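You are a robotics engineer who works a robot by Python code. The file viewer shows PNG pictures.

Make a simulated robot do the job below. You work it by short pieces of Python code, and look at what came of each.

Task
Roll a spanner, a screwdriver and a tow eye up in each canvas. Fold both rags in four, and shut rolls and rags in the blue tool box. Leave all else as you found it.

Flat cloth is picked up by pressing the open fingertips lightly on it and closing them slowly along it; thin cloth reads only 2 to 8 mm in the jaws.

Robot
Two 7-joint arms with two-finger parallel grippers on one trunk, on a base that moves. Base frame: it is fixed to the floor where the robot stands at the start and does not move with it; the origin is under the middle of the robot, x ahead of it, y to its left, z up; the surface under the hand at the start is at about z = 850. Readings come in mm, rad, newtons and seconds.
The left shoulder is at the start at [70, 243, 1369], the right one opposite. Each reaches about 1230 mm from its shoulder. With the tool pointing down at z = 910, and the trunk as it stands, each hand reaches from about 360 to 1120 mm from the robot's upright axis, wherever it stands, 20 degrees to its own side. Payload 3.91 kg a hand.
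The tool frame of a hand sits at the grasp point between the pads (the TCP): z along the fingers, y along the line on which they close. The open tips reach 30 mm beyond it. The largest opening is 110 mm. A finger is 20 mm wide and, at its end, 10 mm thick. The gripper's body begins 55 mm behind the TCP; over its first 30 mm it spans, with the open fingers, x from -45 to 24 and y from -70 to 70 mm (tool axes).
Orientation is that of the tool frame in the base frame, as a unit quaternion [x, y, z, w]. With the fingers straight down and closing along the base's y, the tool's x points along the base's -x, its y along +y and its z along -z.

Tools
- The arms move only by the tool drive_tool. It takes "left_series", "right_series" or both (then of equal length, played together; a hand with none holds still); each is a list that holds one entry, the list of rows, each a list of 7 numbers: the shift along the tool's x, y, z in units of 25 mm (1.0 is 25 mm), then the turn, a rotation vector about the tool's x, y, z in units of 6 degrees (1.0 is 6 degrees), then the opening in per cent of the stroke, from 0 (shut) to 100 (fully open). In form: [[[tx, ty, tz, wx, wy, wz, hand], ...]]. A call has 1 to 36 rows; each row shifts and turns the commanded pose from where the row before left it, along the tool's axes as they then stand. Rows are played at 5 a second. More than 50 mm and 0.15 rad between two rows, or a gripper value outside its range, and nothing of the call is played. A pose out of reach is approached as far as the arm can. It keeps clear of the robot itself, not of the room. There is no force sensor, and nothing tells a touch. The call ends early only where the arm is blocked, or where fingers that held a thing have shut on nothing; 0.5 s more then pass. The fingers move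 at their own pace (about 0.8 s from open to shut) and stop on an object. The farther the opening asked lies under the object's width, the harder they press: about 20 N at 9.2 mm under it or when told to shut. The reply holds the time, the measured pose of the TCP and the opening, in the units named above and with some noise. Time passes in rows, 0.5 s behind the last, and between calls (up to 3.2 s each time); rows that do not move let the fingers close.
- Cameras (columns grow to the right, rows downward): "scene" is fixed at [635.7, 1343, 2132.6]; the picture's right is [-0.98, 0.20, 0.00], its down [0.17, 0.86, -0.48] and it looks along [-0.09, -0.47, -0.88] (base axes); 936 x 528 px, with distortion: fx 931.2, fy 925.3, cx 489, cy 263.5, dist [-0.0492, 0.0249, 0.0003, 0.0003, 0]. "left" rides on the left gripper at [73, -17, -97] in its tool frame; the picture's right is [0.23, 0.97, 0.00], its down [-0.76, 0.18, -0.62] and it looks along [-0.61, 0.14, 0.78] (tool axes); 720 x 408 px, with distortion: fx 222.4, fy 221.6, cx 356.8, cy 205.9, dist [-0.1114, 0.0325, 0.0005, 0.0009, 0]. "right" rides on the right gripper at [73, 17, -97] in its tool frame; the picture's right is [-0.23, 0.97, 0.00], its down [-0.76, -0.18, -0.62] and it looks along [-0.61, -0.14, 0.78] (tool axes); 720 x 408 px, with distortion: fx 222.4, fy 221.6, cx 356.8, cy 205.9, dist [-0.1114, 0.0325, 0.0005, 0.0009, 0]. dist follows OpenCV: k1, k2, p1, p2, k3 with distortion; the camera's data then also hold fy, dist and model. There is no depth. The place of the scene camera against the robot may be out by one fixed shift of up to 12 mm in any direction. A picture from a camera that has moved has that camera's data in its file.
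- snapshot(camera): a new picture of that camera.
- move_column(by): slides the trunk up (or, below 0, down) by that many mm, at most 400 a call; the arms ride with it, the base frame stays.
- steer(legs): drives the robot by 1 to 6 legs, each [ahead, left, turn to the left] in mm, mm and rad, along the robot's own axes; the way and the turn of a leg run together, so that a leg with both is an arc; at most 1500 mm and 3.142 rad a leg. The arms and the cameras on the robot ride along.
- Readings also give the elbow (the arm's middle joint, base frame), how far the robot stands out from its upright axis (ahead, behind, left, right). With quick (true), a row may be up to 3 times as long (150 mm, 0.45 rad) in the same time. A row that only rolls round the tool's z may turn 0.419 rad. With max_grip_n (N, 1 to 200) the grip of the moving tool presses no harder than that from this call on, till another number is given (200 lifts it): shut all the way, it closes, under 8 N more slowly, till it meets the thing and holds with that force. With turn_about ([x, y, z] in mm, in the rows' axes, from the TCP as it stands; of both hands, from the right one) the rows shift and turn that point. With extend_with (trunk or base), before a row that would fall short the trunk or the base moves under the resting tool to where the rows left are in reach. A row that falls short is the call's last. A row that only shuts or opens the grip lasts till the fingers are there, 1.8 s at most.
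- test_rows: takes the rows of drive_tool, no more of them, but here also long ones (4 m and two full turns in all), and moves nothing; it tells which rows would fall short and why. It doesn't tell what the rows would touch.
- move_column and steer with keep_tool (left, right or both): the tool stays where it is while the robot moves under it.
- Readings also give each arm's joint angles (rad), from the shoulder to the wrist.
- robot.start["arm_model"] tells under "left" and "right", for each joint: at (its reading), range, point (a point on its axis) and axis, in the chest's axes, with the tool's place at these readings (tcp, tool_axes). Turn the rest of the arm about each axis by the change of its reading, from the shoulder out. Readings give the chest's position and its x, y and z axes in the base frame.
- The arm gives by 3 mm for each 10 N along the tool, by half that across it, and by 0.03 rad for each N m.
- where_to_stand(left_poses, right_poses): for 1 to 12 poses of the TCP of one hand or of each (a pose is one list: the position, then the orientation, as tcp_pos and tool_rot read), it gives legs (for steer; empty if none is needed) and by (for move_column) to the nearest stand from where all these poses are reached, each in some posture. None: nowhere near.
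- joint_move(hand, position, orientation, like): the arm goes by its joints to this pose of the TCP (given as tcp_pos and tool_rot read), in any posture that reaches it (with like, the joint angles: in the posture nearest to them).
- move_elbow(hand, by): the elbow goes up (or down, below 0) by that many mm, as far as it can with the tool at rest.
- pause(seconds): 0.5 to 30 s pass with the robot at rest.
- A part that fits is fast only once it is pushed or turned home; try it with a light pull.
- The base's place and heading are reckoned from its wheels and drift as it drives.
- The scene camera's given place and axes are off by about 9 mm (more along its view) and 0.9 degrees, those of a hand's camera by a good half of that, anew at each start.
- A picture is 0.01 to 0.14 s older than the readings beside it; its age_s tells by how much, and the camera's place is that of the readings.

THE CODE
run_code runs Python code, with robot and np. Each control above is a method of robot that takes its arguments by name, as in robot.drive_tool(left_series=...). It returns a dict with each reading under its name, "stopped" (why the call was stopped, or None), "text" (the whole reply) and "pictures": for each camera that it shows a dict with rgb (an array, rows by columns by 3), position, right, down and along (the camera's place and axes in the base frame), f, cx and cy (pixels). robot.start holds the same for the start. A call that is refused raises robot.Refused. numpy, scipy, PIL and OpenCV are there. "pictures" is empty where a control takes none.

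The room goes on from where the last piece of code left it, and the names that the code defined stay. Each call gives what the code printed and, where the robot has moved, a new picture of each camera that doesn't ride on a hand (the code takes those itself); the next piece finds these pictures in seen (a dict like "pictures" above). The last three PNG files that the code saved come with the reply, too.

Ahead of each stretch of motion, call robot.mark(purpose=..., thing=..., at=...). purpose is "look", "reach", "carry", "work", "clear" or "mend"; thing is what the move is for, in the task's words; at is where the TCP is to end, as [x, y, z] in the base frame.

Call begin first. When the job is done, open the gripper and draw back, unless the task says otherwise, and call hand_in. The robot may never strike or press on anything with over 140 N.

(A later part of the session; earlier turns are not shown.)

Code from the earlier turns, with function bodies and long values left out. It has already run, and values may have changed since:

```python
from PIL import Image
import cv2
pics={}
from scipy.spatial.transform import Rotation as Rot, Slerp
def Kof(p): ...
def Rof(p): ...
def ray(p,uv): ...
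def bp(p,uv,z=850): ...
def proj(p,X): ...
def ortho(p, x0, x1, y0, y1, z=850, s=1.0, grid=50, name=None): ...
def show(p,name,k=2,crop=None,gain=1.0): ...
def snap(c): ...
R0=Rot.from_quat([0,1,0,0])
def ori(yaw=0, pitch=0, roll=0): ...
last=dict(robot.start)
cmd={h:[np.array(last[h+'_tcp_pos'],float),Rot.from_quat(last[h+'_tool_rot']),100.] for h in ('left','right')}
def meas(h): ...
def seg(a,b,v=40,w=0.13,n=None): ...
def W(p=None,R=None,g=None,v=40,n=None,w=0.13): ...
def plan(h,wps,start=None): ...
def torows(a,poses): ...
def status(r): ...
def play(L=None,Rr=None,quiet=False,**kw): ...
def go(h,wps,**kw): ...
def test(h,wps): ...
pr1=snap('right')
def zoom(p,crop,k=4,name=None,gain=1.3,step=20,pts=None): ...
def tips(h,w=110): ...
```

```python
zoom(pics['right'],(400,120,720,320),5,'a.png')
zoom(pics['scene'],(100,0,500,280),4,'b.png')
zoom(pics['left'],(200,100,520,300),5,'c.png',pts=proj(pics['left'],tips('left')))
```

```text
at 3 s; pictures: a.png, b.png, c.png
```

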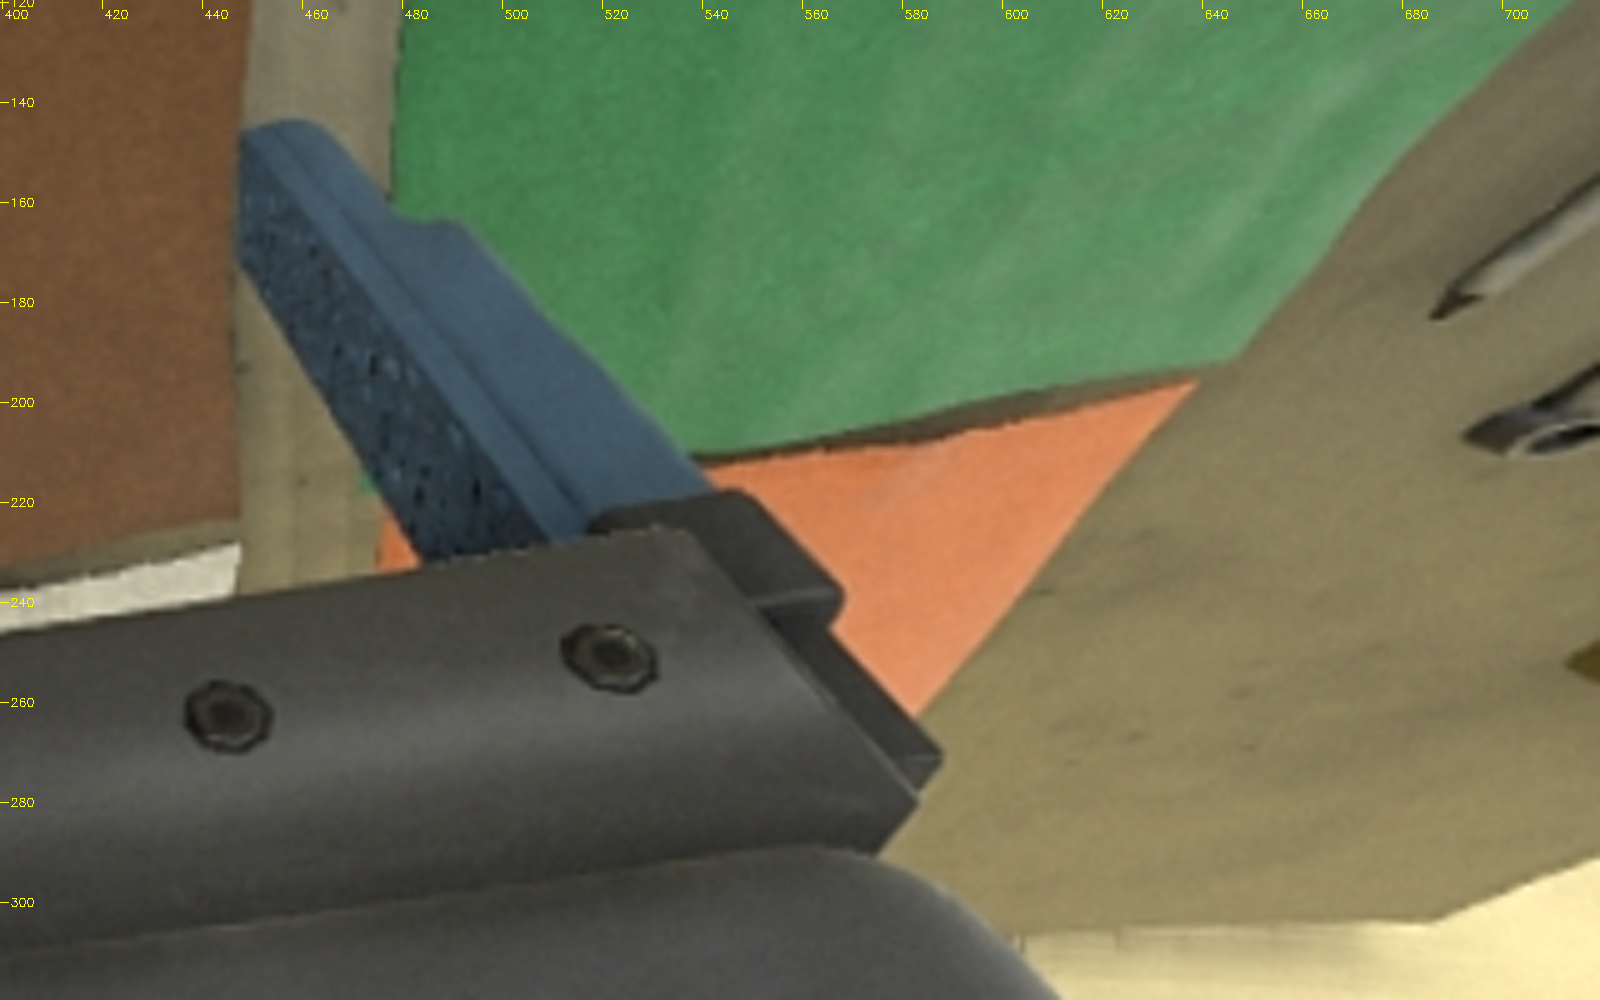

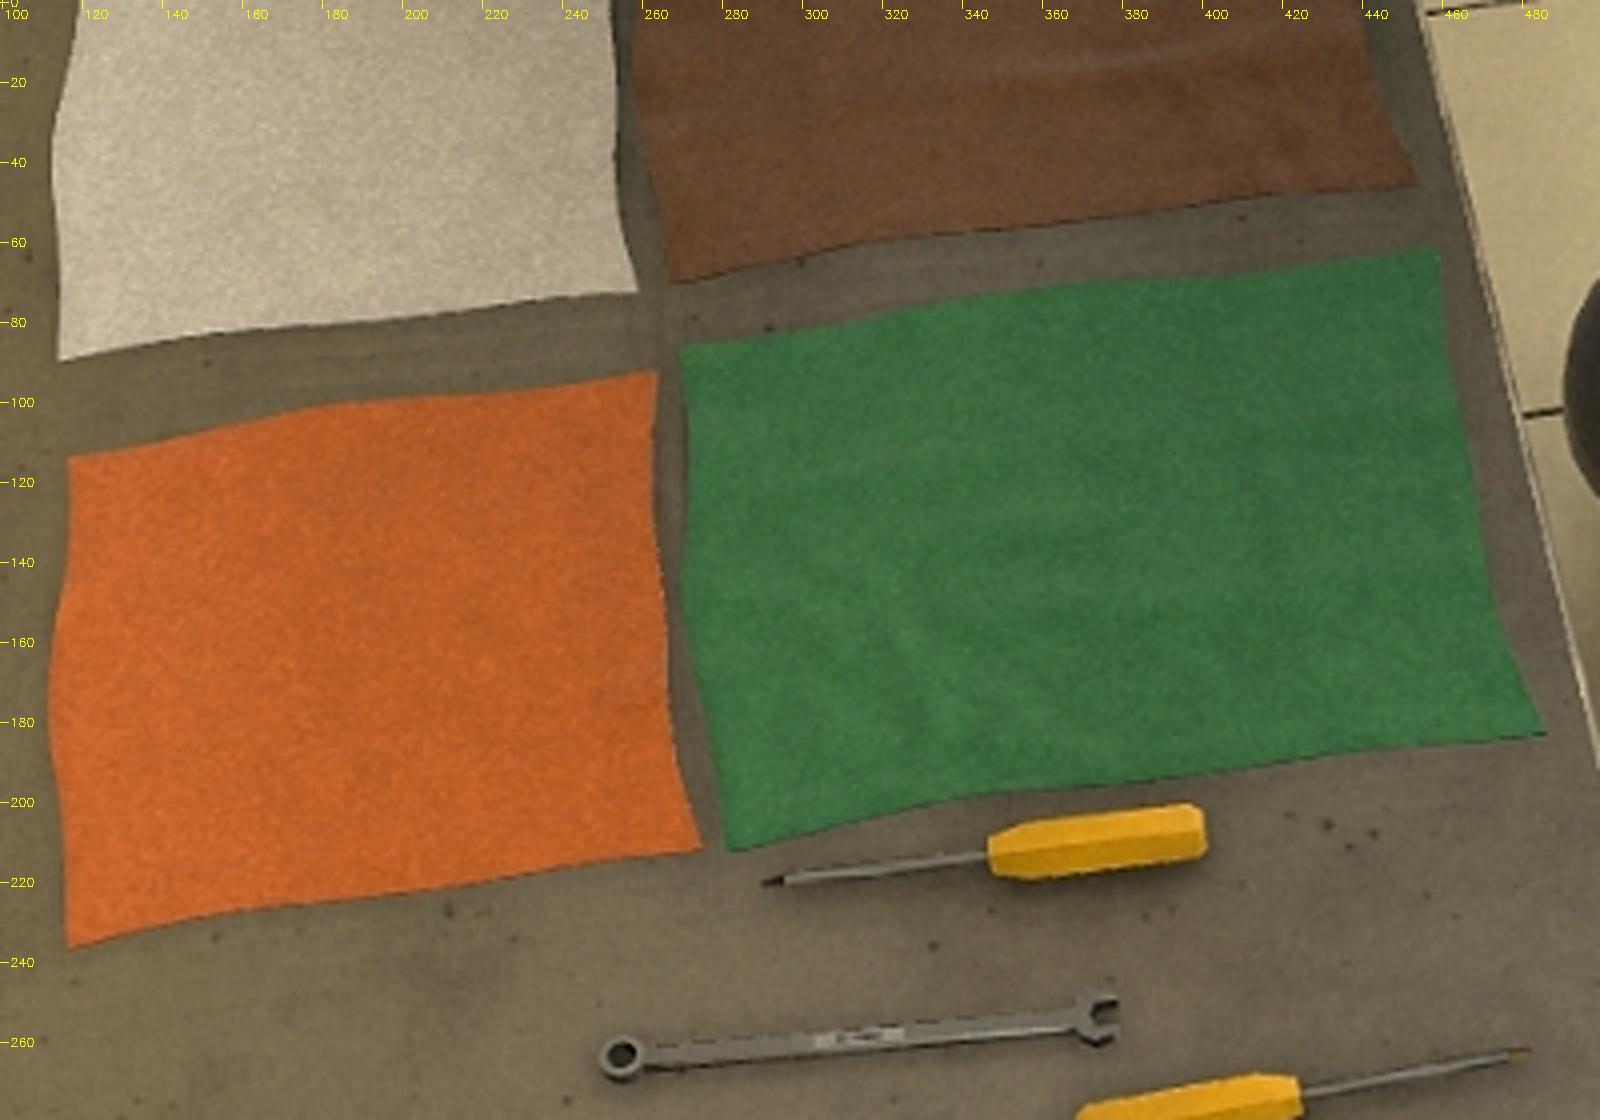

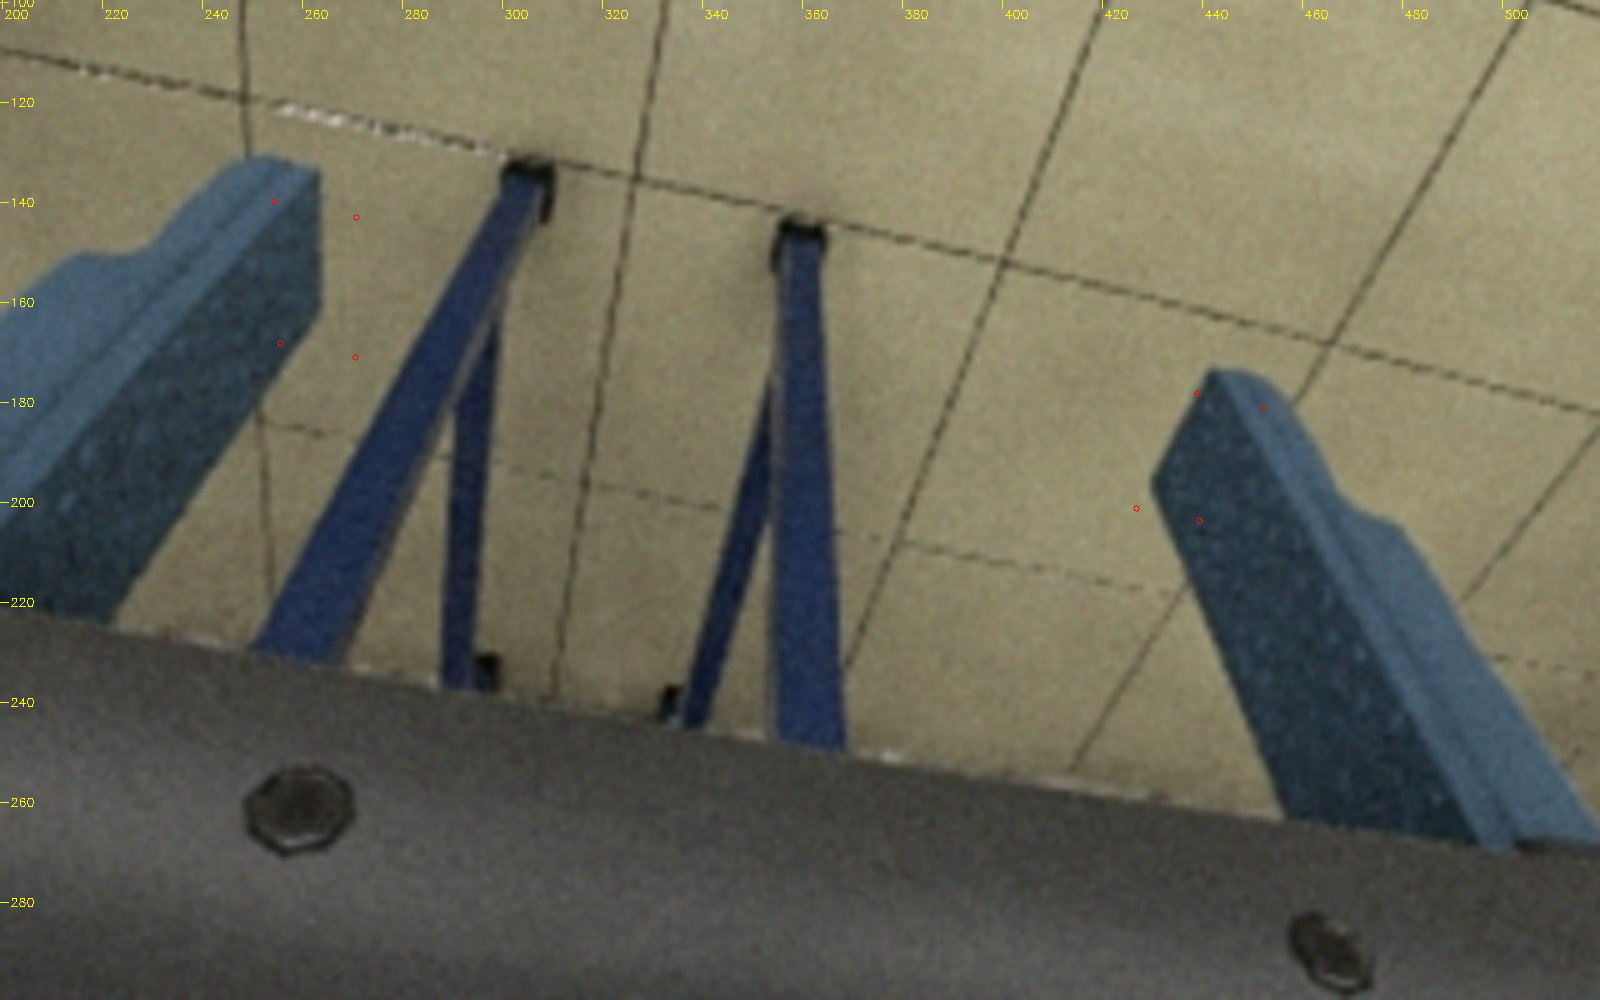

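```python
from scipy.optimize import least_squares
CAL={'scene':np.zeros(6),'left':np.zeros(6),'right':np.zeros(6)}
def corr(p,c):
    q=dict(p); R=np.array([p.get('right0',p['right']),p.get('down0',p['down']),p.get('along0',p['along'])],float)
    o=np.array(p.get('position0',p['position']),float)
    q['right0'],q['down0'],q['along0']=R; q['position0']=o
    R2=Rot.from_rotvec(np.radians(c[3:])).as_matrix().T@R
    q['right'],q['down'],q['along']=R2; q['position']=o+c[:3]@R
    return q
def C(p): return corr(p,CAL[p['cam']])
def snap(c):
    r=robot.snapshot(camera=c); p=dict(r['pictures'][c]); p['cam']=c
    for k in r:
        if k.startswith(('left_','right_')): last[k]=r[k]
    if c!='scene': p['tcp']=meas(c)
    return C(p)
V={'s0':dict(pics['scene'],cam='scene'),'r0':dict(pics['right'],cam='right'),'l0':dict(pics['left'],cam='left'),'r1':dict(pr1,cam='right')}
V['r0']['tcp']=(np.array(robot.start['right_tcp_pos']),Rot.from_quat(robot.start['right_tool_rot']))
V['l0']['tcp']=(np.array(robot.start['left_tcp_pos']),Rot.from_quat(robot.start['left_tool_rot']))
OBS=[]; TIP=[]
def add(v,x0,y0,k,d):
    for n,(X,Y) in d.items(): OBS.append((v,n,np.array([x0+X/k-.5,y0+Y/k-.5])))
add('s0',100,0,4,dict(W_FL=(58,362),W_NL=(639,292),O_FR=(68,458),O_NR=(657,371),O_FL=(66,949),O_NL=(704,851),G_FR=(681,346),G_FL=(727,853),G_NR=(1440,247),G_NL=(1547,735),B_FL=(670,284),B_NL=(1417,186)))
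add('r0',400,120,5,dict(W_NL=(241,543),O_NL=(1200,380),G_FL=(1240,357),G_FR=(360,493)))
add('r0',0,60,4,dict(W_NR=(1211,744),t_BFL=(690,102),t_BBL=(1130,783),x_TFL=(99,208)))
add('r1',400,60,5,dict(W_NL=(569,316),W_NR=(99,390),W_FR=(82,683),O_NR=(657,294),O_NL=(1204,184),O_FL=(877,549),G_FR=(651,281),G_FL=(1236,164)))
add('r1',100,0,4,dict(t_BFL=(1162,70),x_TFL=(1215,152)))
def addtip(v,x0,y0,k,sx,sy,X,Y): TIP.append((v,sx,sy,np.array([x0+X/k-.5,y0+Y/k-.5])))
addtip('r0',400,120,5,1,1,240,130);addtip('r0',400,120,5,-1,1,237,258);addtip('r0',0,60,4,1,-1,1128,475);addtip('r0',0,60,4,-1,-1,1171,555)
addtip('l0',200,100,5,1,-1,319,173);addtip('l0',200,100,5,-1,-1,321,318);addtip('l0',200,100,5,1,1,1213,370);addtip('l0',200,100,5,-1,1,1151,484)
PT={}
def bundle(zt0=850,zs=3):
    global ZT
    names=sorted({o[1] for o in OBS}); init=[]
    for n in names:
        v,_,uv=[o for o in OBS if o[1]==n][0]; init+=list(PT.get(n,bp(V[v],uv,950 if n[0]=='x' else 850)[0]))
    def res(x):
        cal={'scene':x[0:6],'left':x[6:12],'right':x[12:18]}; zt=x[18]; tp=x[19:22]
        P=dict(zip(names,x[22:].reshape(-1,3))); VV={k:corr(V[k],cal[V[k]['cam']]) for k in V}
        r=[]
        for v,n,uv in OBS: r+=list((proj(VV[v],P[n])[0]-uv)/0.6)
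        for v,sx,sy,uv in TIP:
            p,R=V[v]['tcp']; r+=list((proj(VV[v],p+R.apply(tp*[sx,sy,1]))[0]-uv)/0.8)
        for n in names:
            if n[0]=='t': r.append((P[n][2]-zt)/0.7)
            elif n[0]!='x': r.append((P[n][2]-zt-2)/0.7)
        r+=list(x[0:3]/9)+list(x[3:6]/0.6)+list(x[6:9]/3.5)+list(x[9:12]/0.4)+list(x[12:15]/3.5)+list(x[15:18]/0.4)+[(zt-zt0)/zs]+list((tp-[10,55,30])/0.7)
        return np.array(r)
    s=least_squares(res,np.r_[np.zeros(18),850,10,55,30,init],loss='soft_l1',f_scale=2)
    x=s.x; CAL['scene'],CAL['left'],CAL['right']=x[0:6],x[6:12],x[12:18]; ZT=x[18]
    PT.update(dict(zip(names,x[22:].reshape(-1,3))))
    with np.printoptions(precision=2): print(CAL,ZT,x[19:22],s.cost)
    for n in names: print(n,PT[n],[(v,np.round(proj(C(V[v]),PT[n])[0]-uv,1).tolist()) for v,m,uv in OBS if m==n])
bundle()
def Z(x0,y0,k,*pts): return np.array([[x0+X/k-.5,y0+Y/k-.5] for X,Y in pts])
zt=PT['x_TFL'][2]
print(bp(C(V['r1']),Z(100,0,4,(1243,715),(75,494),(503,854),(698,357),(482,428)),zt))
for z in (1000,1005,1010,1015): print(bp(C(V['r1']),Z(100,0,4,(705,397),(432,480)),z))
```

```text
{'scene': array([-7.92, -1.34,  9.6 , -0.19, -0.17, -0.46]), 'left': array([ 1.31,  2.92,  7.87, -0.09,  0.1 , -0.23]), 'right': array([-2.84,  0.48, -3.63, -0.22,  0.15, -0.64])} 849.8449149049077 [ 9.44 55.58 29.89] 12.624245311292555
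B_FL [819.9 206.2 851.8] [('s0', [0.0, 0.0])]
B_NL [487.5 213.8 851.8] [('s0', [0.0, 0.0])]
G_FL [820.3 506.8 851.9] [('s0', [-0.3, -0.0]), ('r0', [-0.0, -0.3]), ('r1', [0.0, -0.1])]
G_FR [817.9 244.  852.5] [('s0', [-0.1, 0.6]), ('r0', [-0.2, -0.3]), ('r1', [-0.4, -0.1])]
G_NL [486.1 513.9 851.8] [('s0', [-0.0, 0.0])]
G_NR [483.6 250.7 851.8] [('s0', [0.0, 0.0])]
O_FL [1082.6  501.8  851.9] [('s0', [0.3, 0.2]), ('r1', [-0.3, 0.7])]
O_FR [1082.4  251.9  851.8] [('s0', [0.0, 0.0])]
O_NL [829.1 503.1 851.3] [('s0', [-0.1, -0.4]), ('r0', [0.2, -0.0]), ('r1', [0.0, 0.2])]
O_NR [829.  253.4 851.6] [('s0', [0.0, -0.2]), ('r1', [0.3, 0.2])]
W_FL [1086.9  197.4  851.8] [('s0', [0.0, 0.0])]
W_FR [1075.7  -51.6  851.8] [('r1', [-0.0, 0.0])]
W_NL [833.4 207.8 851.7] [('s0', [0.2, -0.1]), ('r0', [0.2, -0.1]), ('r1', [-0.1, 0.4])]
W_NR [823.9 -39.7 851.7] [('r0', [-0.2, 0.3]), ('r1', [0.3, -0.2])]
t_BBL [843.5 -88.1 849.8] [('r0', [-0.0, 0.0])]
t_BFL [547.1 -88.8 850.1] [('r0', [0.2, -0.1]), ('r1', [-0.3, -0.0])]
x_TFL [546.4 -88.5 972. ] [('r0', [-0.0, 0.3]), ('r1', [0.0, -0.7])]
[[ 841.5  -89.5  972. ]
 [ 546.4 -591.8  972. ]
 [ 841.  -592.6  972. ]
 [ 570.4 -293.7  972. ]
 [ 571.8 -395.7  972. ]]
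[[ 574.8 -287.2 1000. ]
 [ 574.6 -411.  1000. ]]
[[ 572.7 -285.1 1005. ]
 [ 572.6 -407.  1005. ]]
[[ 570.6 -283.  1010. ]
 [ 570.5 -403.  1010. ]]
[[ 568.6 -280.9 1015. ]
 [ 568.4 -399.1 1015. ]]
at 3 s; pictures: none, as the robot has not moved
```

```python
def oriT(yaw,tilt=0,side=0):
    # tilt>0: fingers point toward +x ; side>0: fingers point toward +y
    return Rot.from_euler('y',-tilt,degrees=True)*Rot.from_euler('x',side,degrees=True)*Rot.from_euler('z',yaw,degrees=True)*R0
AM=robot.start['arm_model']
def fk(h,q,chest=None):
    m=AM[h]; T=np.eye(4); pts=[]
    for i in range(7):
        p=np.array(m['point'][i]); a=np.array(m['axis'][i]); a=a/np.linalg.norm(a)
        pts.append(T[:3,:3]@p+T[:3,3])
        R=Rot.from_rotvec(a*(q[i]-m['at'][i])).as_matrix(); M=np.eye(4); M[:3,:3]=R; M[:3,3]=p-R@p; T=T@M
    cp=np.array(last['chest position'] if chest is None else chest); cA=np.array(last['chest axes']).T
    return cp+cA@(T[:3,:3]@m['tcp']+T[:3,3]),Rot.from_matrix(cA@T[:3,:3]@np.array(m['tool_axes']).T),np.array([cp+cA@p for p in pts])
def ik(h,p,R,q0=None,chest=None):
    q0=np.array(last[h+'_joint angles'] if q0 is None else q0,float); rg=np.array(AM[h]['range'])
    q0=np.clip(q0,rg[:,0]+1e-3,rg[:,1]-1e-3)
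    def f(q):
        a,b,_=fk(h,q,chest); return np.r_[(a-p),(R.inv()*b).as_rotvec()*300,(q-q0)*1.0]
    s=least_squares(f,q0,bounds=(rg[:,0],rg[:,1])); return s.x,np.linalg.norm(s.fun[:6])
def iktrack(h,poses,q0=None,chest=None,every=3):
    q=np.array(last[h+'_joint angles'] if q0 is None else q0,float)
    for i,P in enumerate(poses):
        q,e=ik(h,P[0],P[1],q,chest)
        if i%every==0 or i==len(poses)-1: print(P[0],np.round(q,2).tolist(),round(e,1),'el',fk(h,q,chest)[2][3])
    return q
print(fk('right',last['right_joint angles'])[0],meas('right')[0])
HINGE=np.array([842,-342,966.]); BAR=np.array([570.5,-342,1010.])
def lidpose(a,yaw,back=12):
    bar=HINGE+Rot.from_euler('y',a,degrees=True).apply(BAR-HINGE)
    R=oriT(yaw,45-a*0.62)
    return bar-R.apply([0,0,back]),R
for yaw in (90,-90):
    wps=[W(*lidpose(0,yaw,90)),W(*lidpose(0,yaw))]+[W(*lidpose(a,yaw)) for a in range(10,111,10)]
    test('right',wps)
    iktrack('right',plan('right',wps),every=6)
```

```text
[ 528.  -168.7 1254.5] [ 538.2 -163.4 1250.9]
right hand would fall short: row 1, 2 (row 1: joint 4 at its end (1 is at the shoulder); short by 194.0 mm and 1.239 rad; another posture of the arm reaches the last pose; with extend_with the robot looks for a place from which the rows are in reach)
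[ 537.5 -174.  1236.4] [1.39, 0.92, -1.24, 2.45, 1.34, -1.78, 1.34] 0.0 el [ 420.7 -654.1 1314.1]
[ 522.2 -258.  1155. ] [2.32, 0.85, -2.57, 2.51, 0.98, -1.1, 0.91] 30.4 el [ 362.3 -639.6 1596.8]
[ 506.9 -342.  1073.6] [2.02, 1.34, -2.57, 2.51, 0.32, -1.02, 0.03] 35.6 el [ 209.9 -768.1 1401.6]
[ 595.5 -342.  1110.3] [2.2, 1.18, -2.53, 2.4, 0.83, -0.99, -0.13] 0.0 el [ 266.7 -739.1 1474.1]
[ 698.3 -342.  1213.9] [2.3, 0.99, -2.41, 2.08, 1.6, -1.08, -0.6] 0.0 el [ 324.1 -684.6 1557.5]
[ 839.1 -342.  1253. ] [2.12, 0.74, -2.28, 1.55, 2.04, -1.35, -0.98] 0.0 el [ 437.4 -589.3 1566.8]
[ 980.9 -342.  1217.1] [1.82, 0.39, -2.23, 0.76, 2.24, -1.77, -1.34] 0.0 el [ 568.8 -426.5 1470.5]
right hand would fall short: row 1, 2 (row 1: joint 4 at its end (1 is at the shoulder); short by 201.0 mm and 1.274 rad; another posture of the arm reaches the last pose; with extend_with the robot looks for a place from which the rows are in reach)
[ 537.5 -174.  1236.4] [1.35, 0.94, -1.2, 2.45, 1.34, -1.73, 1.56] 0.0 el [ 409.9 -662.1 1305.9]
[ 522.2 -258.  1155. ] [2.29, 1.06, -2.53, 2.51, 0.97, -0.94, 2.4] 29.1 el [ 301.  -707.6 1530.8]
[ 506.9 -342.  1073.6] [1.37, 1.43, -1.86, 2.51, 0.37, -1.07, 3.0] 35.6 el [ 173.  -776.8 1335.2]
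[ 595.5 -342.  1110.3] [1.2, 1.33, -1.41, 2.4, 0.84, -1.25, 2.75] 0.0 el [ 224.2 -762.1 1312.6]
[ 698.3 -342.  1213.9] [1.41, 1.13, -1.32, 2.08, 1.37, -1.56, 2.5] 0.0 el [ 329.9 -719.4 1333.7]
[ 839.1 -342.  1253. ] [1.5, 0.85, -1.33, 1.55, 1.57, -1.82, 2.28] 0.0 el [ 453.2 -627.  1350.6]
[ 980.9 -342.  1217.1] [1.57, 0.46, -1.49, 0.77, 1.64, -2.01, 1.9] 0.0 el [ 568.5 -454.3 1368.5]
at 3 s; pictures: scene
```

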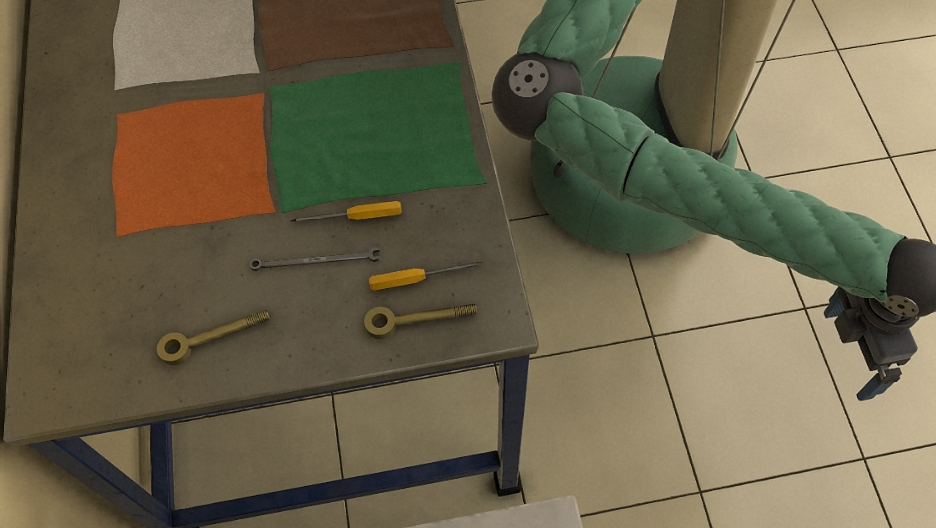

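```python
def lidpose(a,yaw=90,back=10):
    bar=HINGE+Rot.from_euler('y',a,degrees=True).apply(BAR-HINGE)
    R=oriT(yaw,15-a*0.28)
    return bar-R.apply([0,0,back]),R
wps=[W([570,-270,1170],oriT(50,15),g=70),W(*lidpose(0,90,75),g=40)]
test('right',wps+[W(*lidpose(0))]+[W(*lidpose(a)) for a in range(10,111,10)])
_=iktrack('right',plan('right',wps))
```

```text
every row is in reach
[ 544.3 -175.7 1238.6] [1.38, 0.93, -1.22, 2.42, 1.38, -1.76, 1.31] 0.0 el [ 416.2 -657.8 1312.9]
[ 557.1 -222.9 1204.3] [1.34, 1.05, -1.27, 2.41, 1.32, -1.67, 0.82] 0.0 el [ 364.6 -695.9 1309.1]
[ 570. -270. 1170.] [1.31, 1.15, -1.31, 2.39, 1.26, -1.57, 0.34] 0.0 el [ 315.9 -724.5 1309.8]
[ 560.5 -306.  1126.2] [1.26, 1.24, -1.37, 2.39, 1.19, -1.47, -0.07] 0.0 el [ 271.2 -745.1 1309.3]
[ 551.1 -342.  1082.4] [1.21, 1.32, -1.43, 2.38, 1.12, -1.37, -0.47] 0.0 el [ 230.6 -760.1 1311.7]
at 3 s; pictures: scene
```

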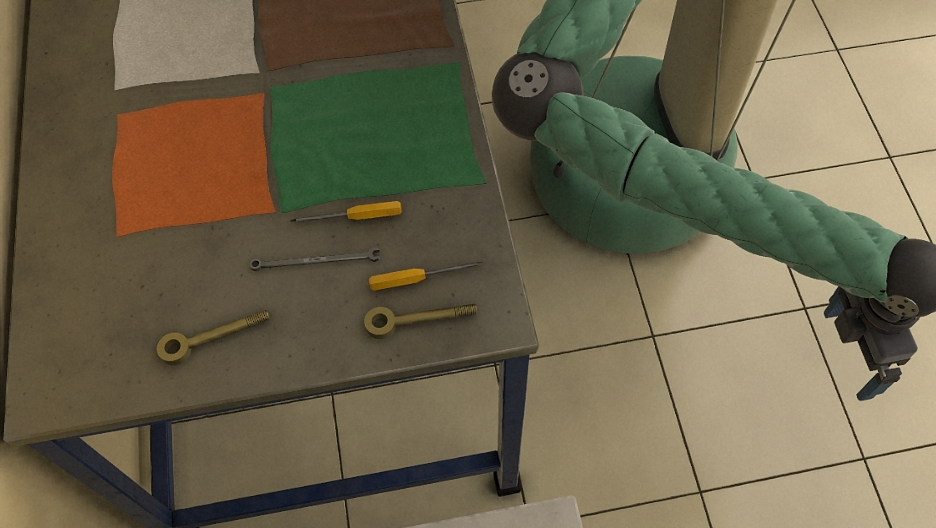

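```python
robot.mark(purpose='reach',thing='blue tool box lid handle',at=lidpose(0)[0].tolist())
r=go('right',wps)
V['r2']=p=snap('right')
zoom(p,(0,0,720,408),2.2,'a.png',pts=proj(p,[[570.5,-283,1010],[570.5,-403,1010],[570.5,-293.7,972],[570.5,-395,972],[841.5,-89.5,972],[546.4,-88.5,972]]),step=40)
```

```text
t=7.1 stopped=None
 left: [  86.3  956.7 1008.5] err [ 0.  -0.3  0.3] 0.1deg w=110.0 q=[1.101, 0.651, 1.845, 1.726, -1.208, -1.653, -2.416] el=[430.0, 599.0, 1174.0]
 right: [ 548.8 -343.3 1083.3] err [-2.3 -1.3  0.9] 0.1deg w=40.1 q=[1.189, 1.344, -1.405, 2.405, 1.121, -1.365, -0.475] el=[218.0, -761.0, 1315.0]
at 7 s; pictures: scene, a.png
```

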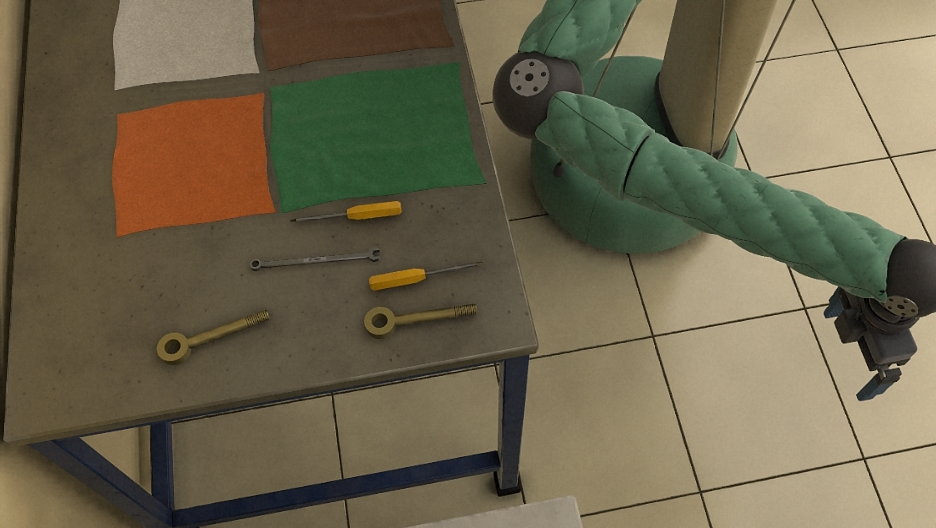

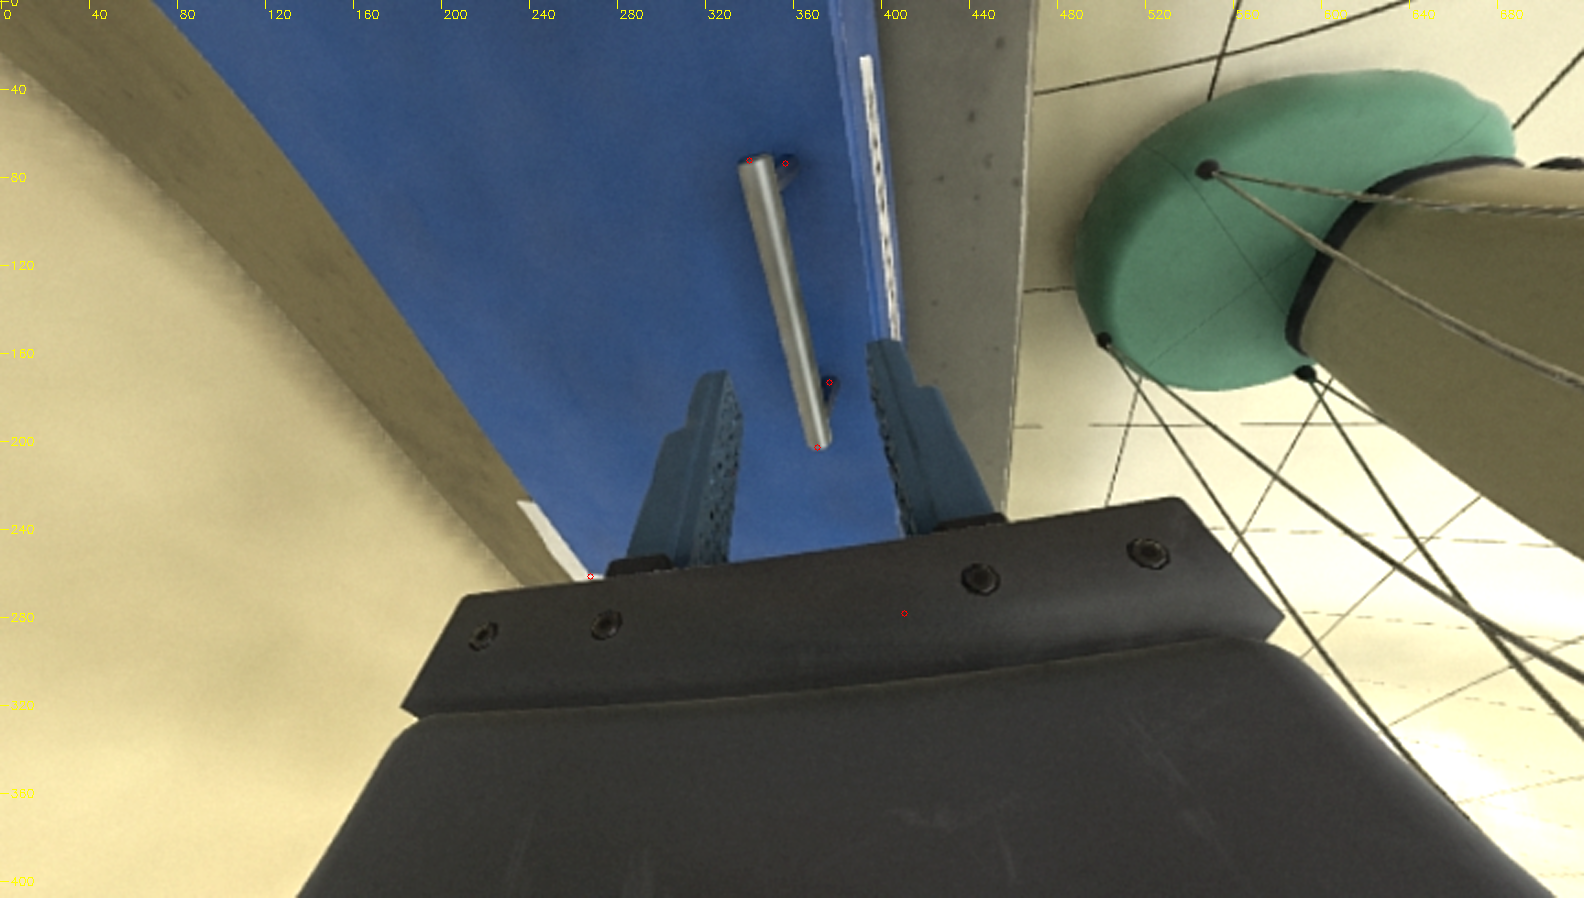

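```python
r=robot.snapshot(camera='right'); print(r['text']); print(cmd['right'][0])
def tri(obs):
    A=np.zeros((3,3));b=np.zeros(3)
    for p,uv in obs:
        p=C(p); d=ray(p,uv)[0]; M=np.eye(3)-np.outer(d,d); A+=M; b+=M@p['position']
    X=np.linalg.solve(A,b); return X,[np.round(proj(C(p),X)[0]-uv,1) for p,uv in obs]
print(tri([(V['r1'],Z(100,0,4,(705,397))[0]),(V['r2'],Z(0,0,2.2,(818,446))[0])]))
print(tri([(V['r1'],Z(100,0,4,(432,480))[0]),(V['r2'],Z(0,0,2.2,(757,162))[0])]))
print(tri([(V['r1'],Z(100,0,4,(698,357))[0]),(V['r2'],Z(0,0,2.2,(830,381))[0])]))
```

```text
taken
[ 551.1 -342.  1082.4]
(array([ 570.5, -283.2, 1009.5]), [array([-0.1, -0.2]), array([-0.3,  0.1])])
(array([ 568.9, -402.1, 1010.9]), [array([-0.4, -0.7]), array([-1.5,  0.5])])
(array([ 570.5, -294.1,  971.2]), [array([-0. , -0.1]), array([-0.1,  0. ])])
at 7 s; pictures: none, as the robot has not moved
```

```python
CAMOFF={}
for h,k in (('left','l0'),('right','r0')):
    p,R=V[k]['tcp']; CAMOFF[h]=(R.inv().apply(V[k]['position']-p),R.inv()*Rot.from_matrix(Rof(V[k]).T))
def tcp_of(p):
    o,Rc=CAMOFF[p['cam']]; R=Rot.from_matrix(np.array([p['right0'],p['down0'],p['along0']]).T)*Rc.inv()
    return p['position0']-R.apply(o),R
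print(tcp_of(V['r2'])[0],CAMOFF['right'][0])
def sync(h):
    p=snap(h); P,R=tcp_of(p); cmd[h][0]=P; return p
sync('right')
r=go('right',[W(*lidpose(0),v=25),W(g=0,n=1)],max_grip_n=25)
robot.mark(purpose='work',thing='blue tool box lid',at=lidpose(100)[0].tolist())
r=go('right',[W(*lidpose(a),n=1) for a in (1.5,4,8,13,18,24,30,35,38,40)])
p=snap('right'); show(p,'a.png',2)
```

```text
[ 546.6 -344.9 1082.9] [ 73.1  15.  -96.7]
t=8.8 stopped=None
 left: [  86.1  956.8 1008.5] err [-0.2 -0.2  0.3] 0.2deg w=110.0 q=[1.101, 0.651, 1.845, 1.728, -1.208, -1.653, -2.416] el=[430.0, 599.0, 1174.0]
 right: [ 569.1 -340.  1019.3] err [ 1.2  2.  -0.4] 0.0deg w=11.3 q=[1.107, 1.288, -1.445, 2.325, 1.016, -1.3, -0.468] el=[239.0, -751.0, 1289.0]
t=11.2 stopped=None
 left: [  86.2  956.9 1008.2] err [-0.1 -0.1  0. ] 0.2deg w=110.0 q=[1.101, 0.649, 1.845, 1.728, -1.208, -1.653, -2.416] el=[430.0, 598.0, 1175.0]
 right: [ 661.8 -340.1 1187.3] err [0.2 1.9 3.1] 0.4deg w=11.7 q=[1.377, 1.15, -1.318, 2.1, 1.491, -1.632, -0.639] el=[320.0, -722.0, 1329.0]
at 11 s; pictures: scene, a.png
```

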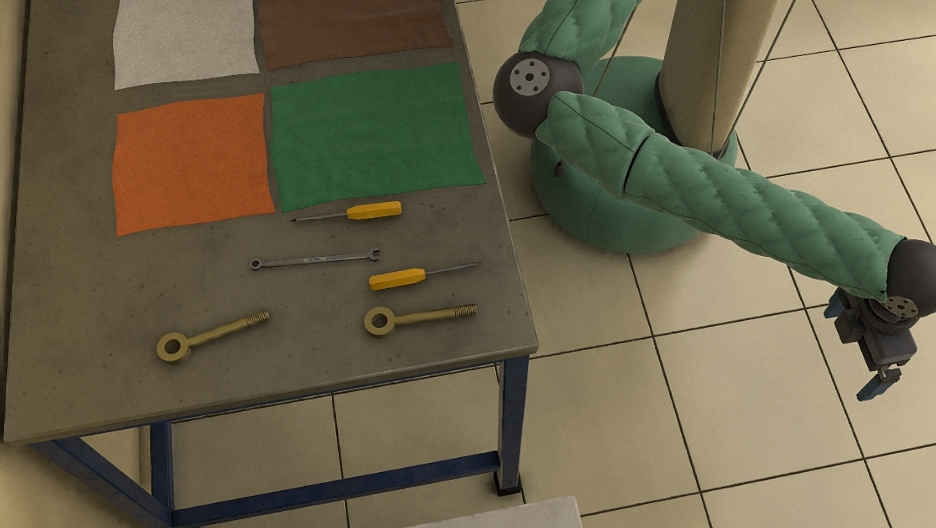

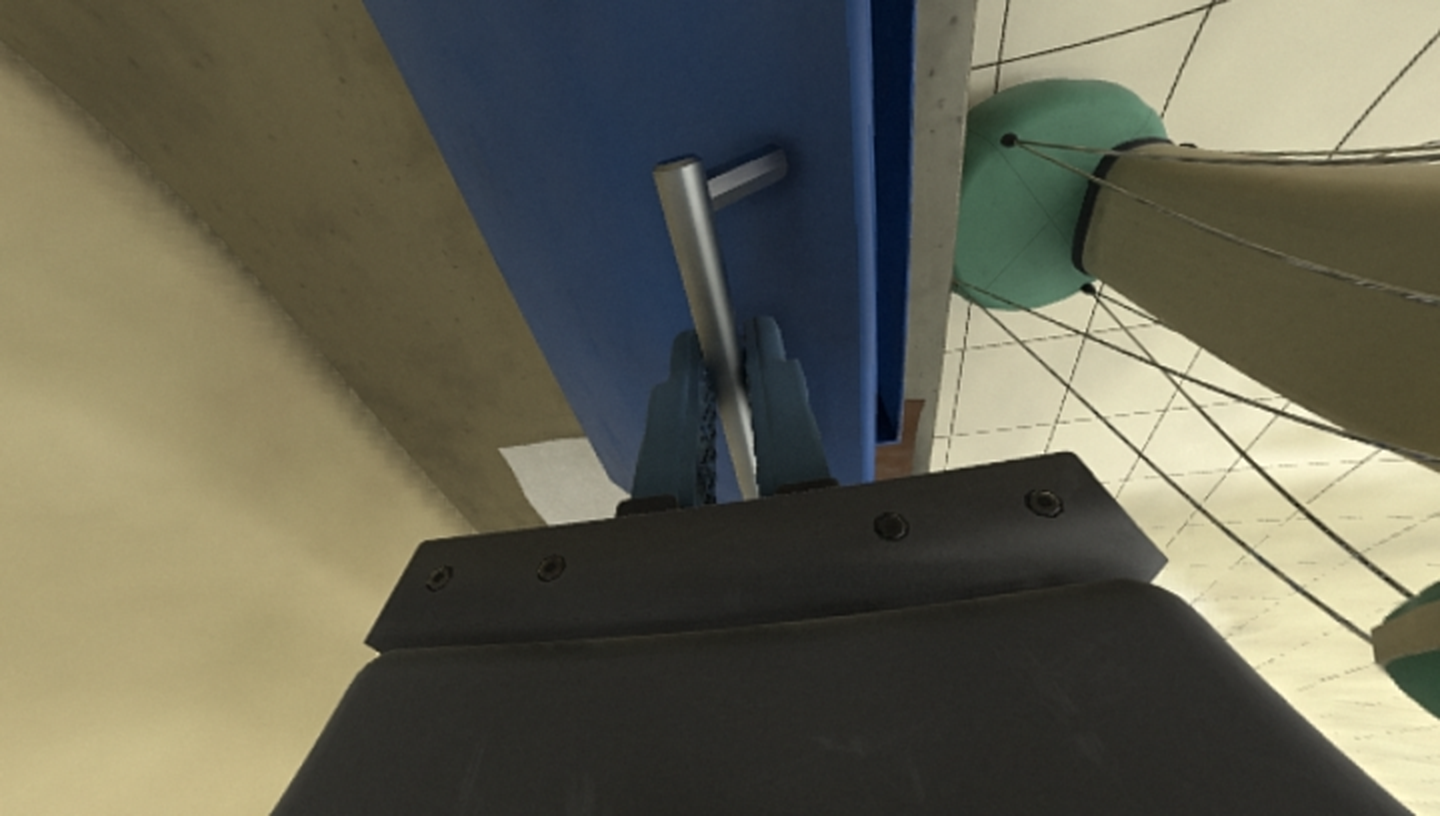

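```python
r=go('right',[W(*lidpose(a),n=1) for a in (43,48,54,60,66,72,78,84,89,93,95)])
p=snap('right'); show(p,'a.png',2)
print(r['text'])
```

```text
t=13.8 stopped=None
 left: [  86.4  957.1 1008.2] err [0.1 0.1 0. ] 0.2deg w=110.0 q=[1.101, 0.653, 1.847, 1.733, -1.206, -1.656, -2.423] el=[429.0, 599.0, 1175.0]
 right: [ 915.6 -339.9 1247.7] err [4.1 2.1 5.3] 0.3deg w=11.5 q=[1.564, 0.721, -1.414, 1.274, 1.632, -1.873, -0.998] el=[501.0, -572.0, 1372.0]
t: 13.8
left_tcp_pos: [86.4, 957.1, 1008.2]
left_tool_rot: [0.0, 1.0, -0.002, -0.001]
left_gripper_width: 110.0
left_joint angles: [1.101, 0.653, 1.847, 1.733, -1.206, -1.656, -2.423]
left_elbow: [429.0, 599.0, 1175.0]
right_tcp_pos: [915.6, -339.9, 1247.7]
right_tool_rot: [0.704, -0.703, -0.073, 0.069]
right_gripper_width: 11.5
right_joint angles: [1.564, 0.721, -1.414, 1.274, 1.632, -1.873, -0.998]
right_elbow: [501.0, -572.0, 1372.0]
right joints allow a turn about the tool's z of: [4.014, -1.92]
trunk travel left (down, up): [-814.0, 126.0]
robot x, y, heading: [1.7, 0.7, -0.003]
stands out: [1010.0, 270.0, 1030.0, 660.0]
chest position: [11.3, 4.2, 1368.4]
chest axes: [[1.0, -0.0001, -0.0083], [0.0001, 1.0, -0.0031], [0.0083, 0.0031, 1.0]]
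at 14 s; pictures: scene, a.png
```

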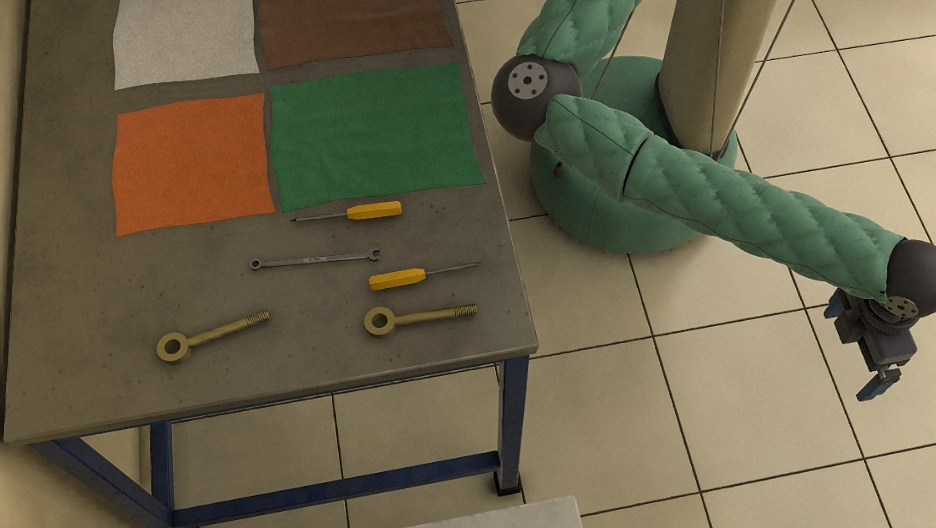

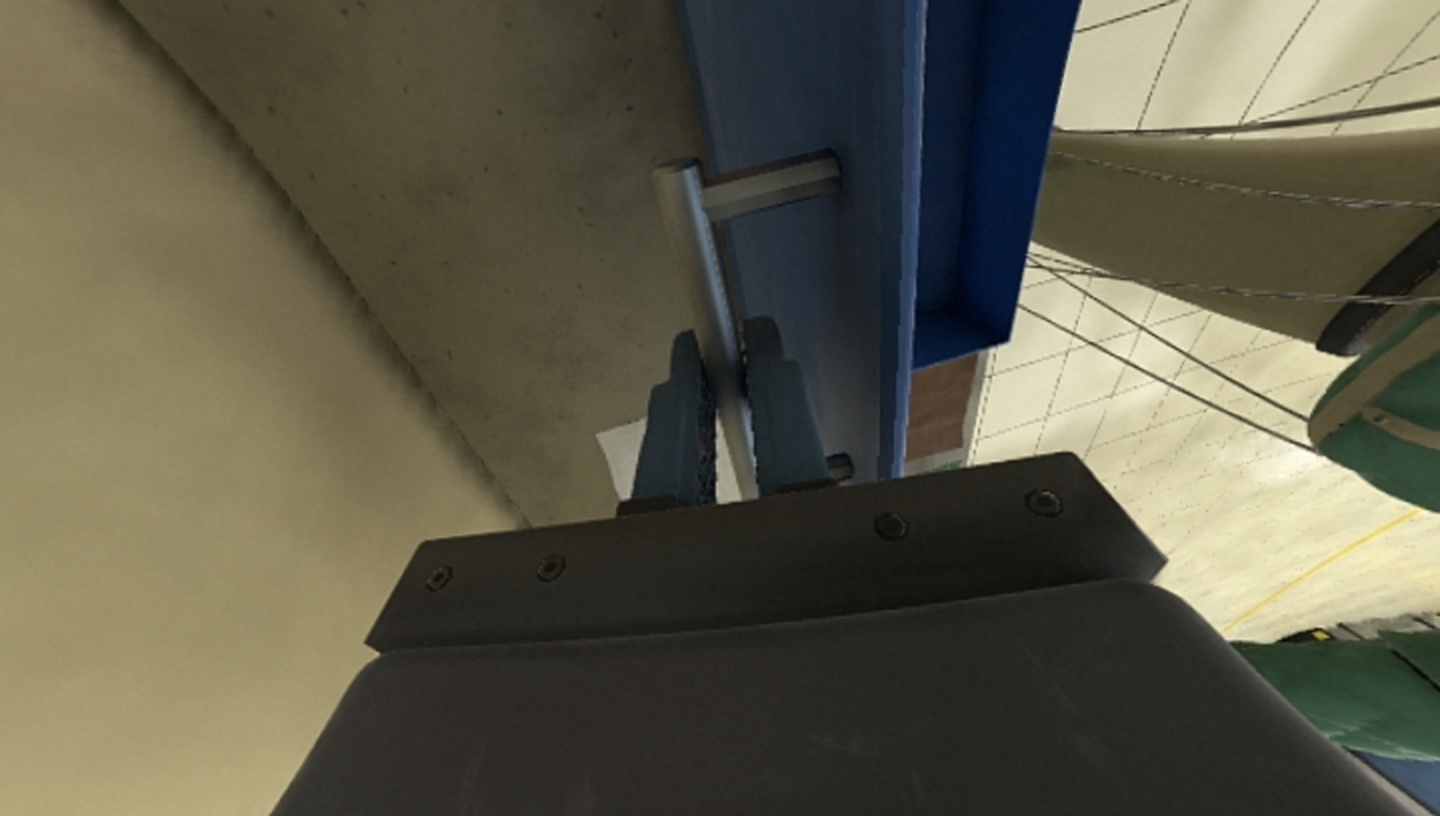

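```python
for h,k,s in (('left','l0',-1),('right','r0',1)):
    CAMOFF[h]=(np.array([73,17*s,-97.]),CAMOFF[h][1]); V[k]['position0']=V[k]['position']
    V[k]['right0'],V[k]['down0'],V[k]['along0']=Rof(V[k]); V[k]['tcp']=tcp_of(V[k])
HINGE=np.array([842,-342,969.5])
r=go('right',[W(*lidpose(a),n=1) for a in (97,100,102,103)])
p=snap('right'); show(p,'a.png',2)
```

```text
t=14.9 stopped=None
 left: [  86.2  956.7 1008.6] err [-0.1 -0.3  0.4] 0.1deg w=110.0 q=[1.101, 0.654, 1.847, 1.733, -1.206, -1.656, -2.424] el=[429.0, 600.0, 1176.0]
 right: [ 948.4 -339.8 1237.4] err [3.5 2.2 2.8] 0.4deg w=11.3 q=[1.56, 0.648, -1.419, 1.129, 1.618, -1.895, -1.07] el=[523.0, -539.0, 1370.0]
at 15 s; pictures: scene, a.png
```

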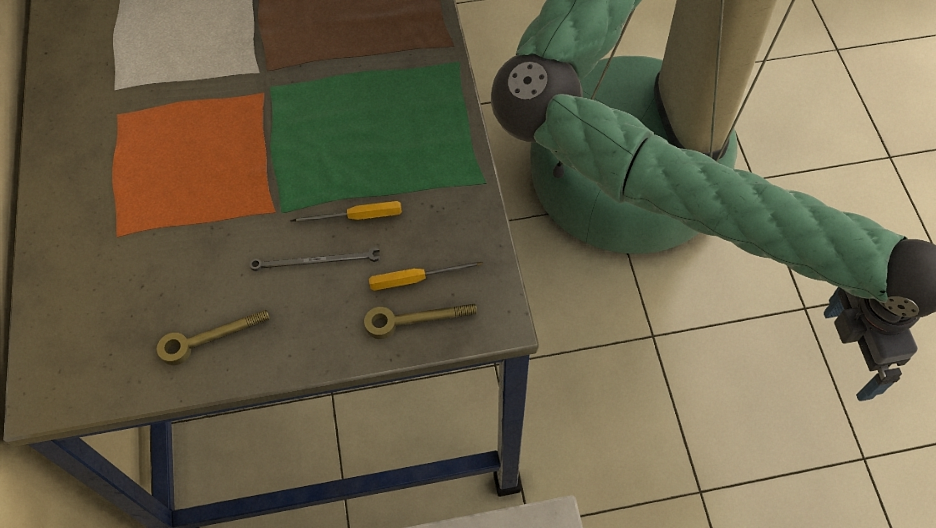

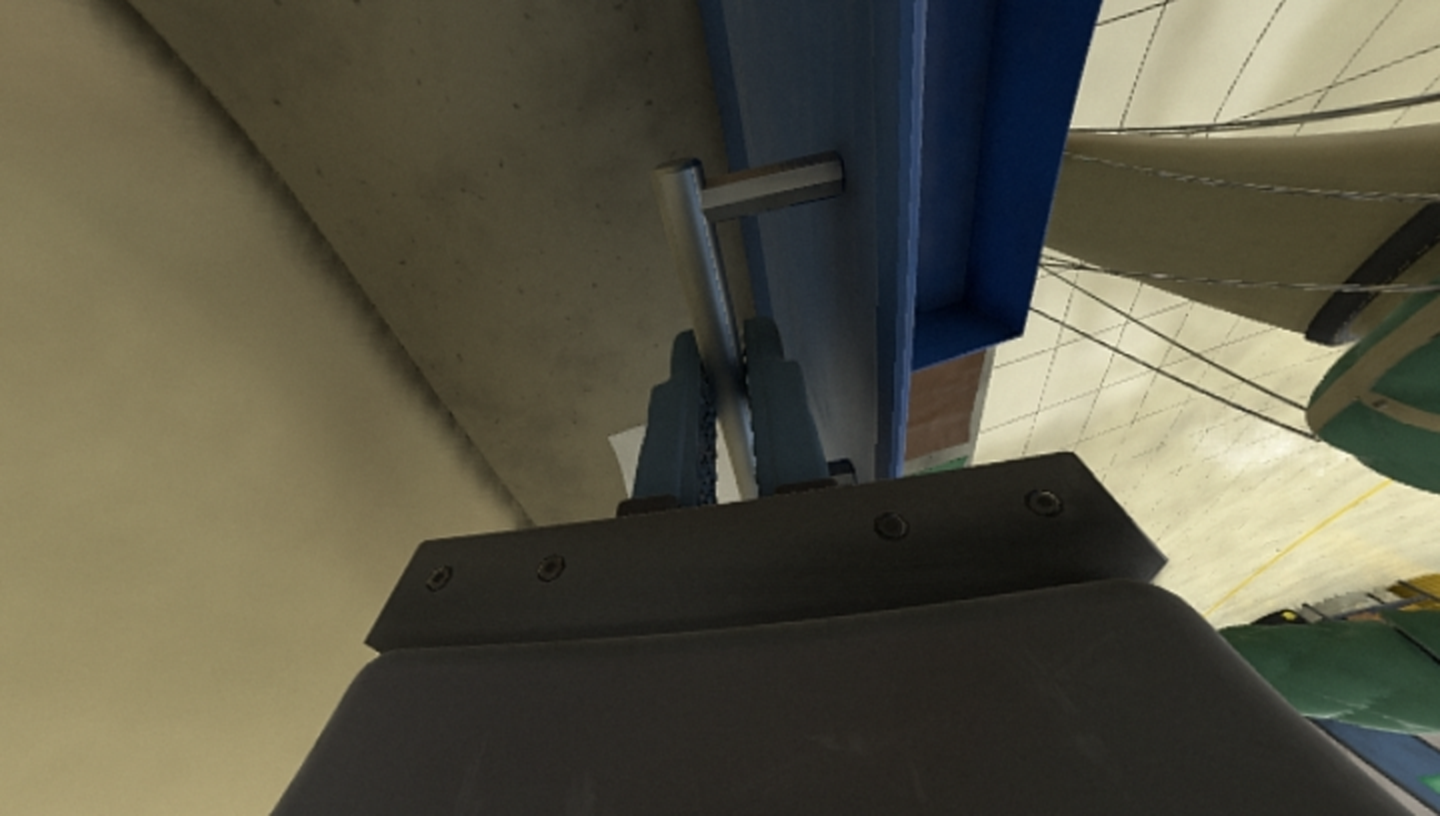

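```python
robot.mark(purpose='clear',thing='blue tool box lid',at=[700,-340,1250])
r=go('right',[W(g=30,n=1)])
p=snap('right'); show(p,'a.png',2)
```

```text
t=15.8 stopped=None
 left: [  86.5  956.8 1008.5] err [ 0.2 -0.2  0.3] 0.2deg w=110.0 q=[1.1, 0.654, 1.847, 1.73, -1.206, -1.656, -2.423] el=[428.0, 600.0, 1175.0]
 right: [ 948.1 -341.  1234.7] err [3.2 1.  0.1] 0.3deg w=30.4 q=[1.559, 0.649, -1.421, 1.133, 1.616, -1.894, -1.068] el=[523.0, -540.0, 1369.0]
at 16 s; pictures: scene, a.png
```

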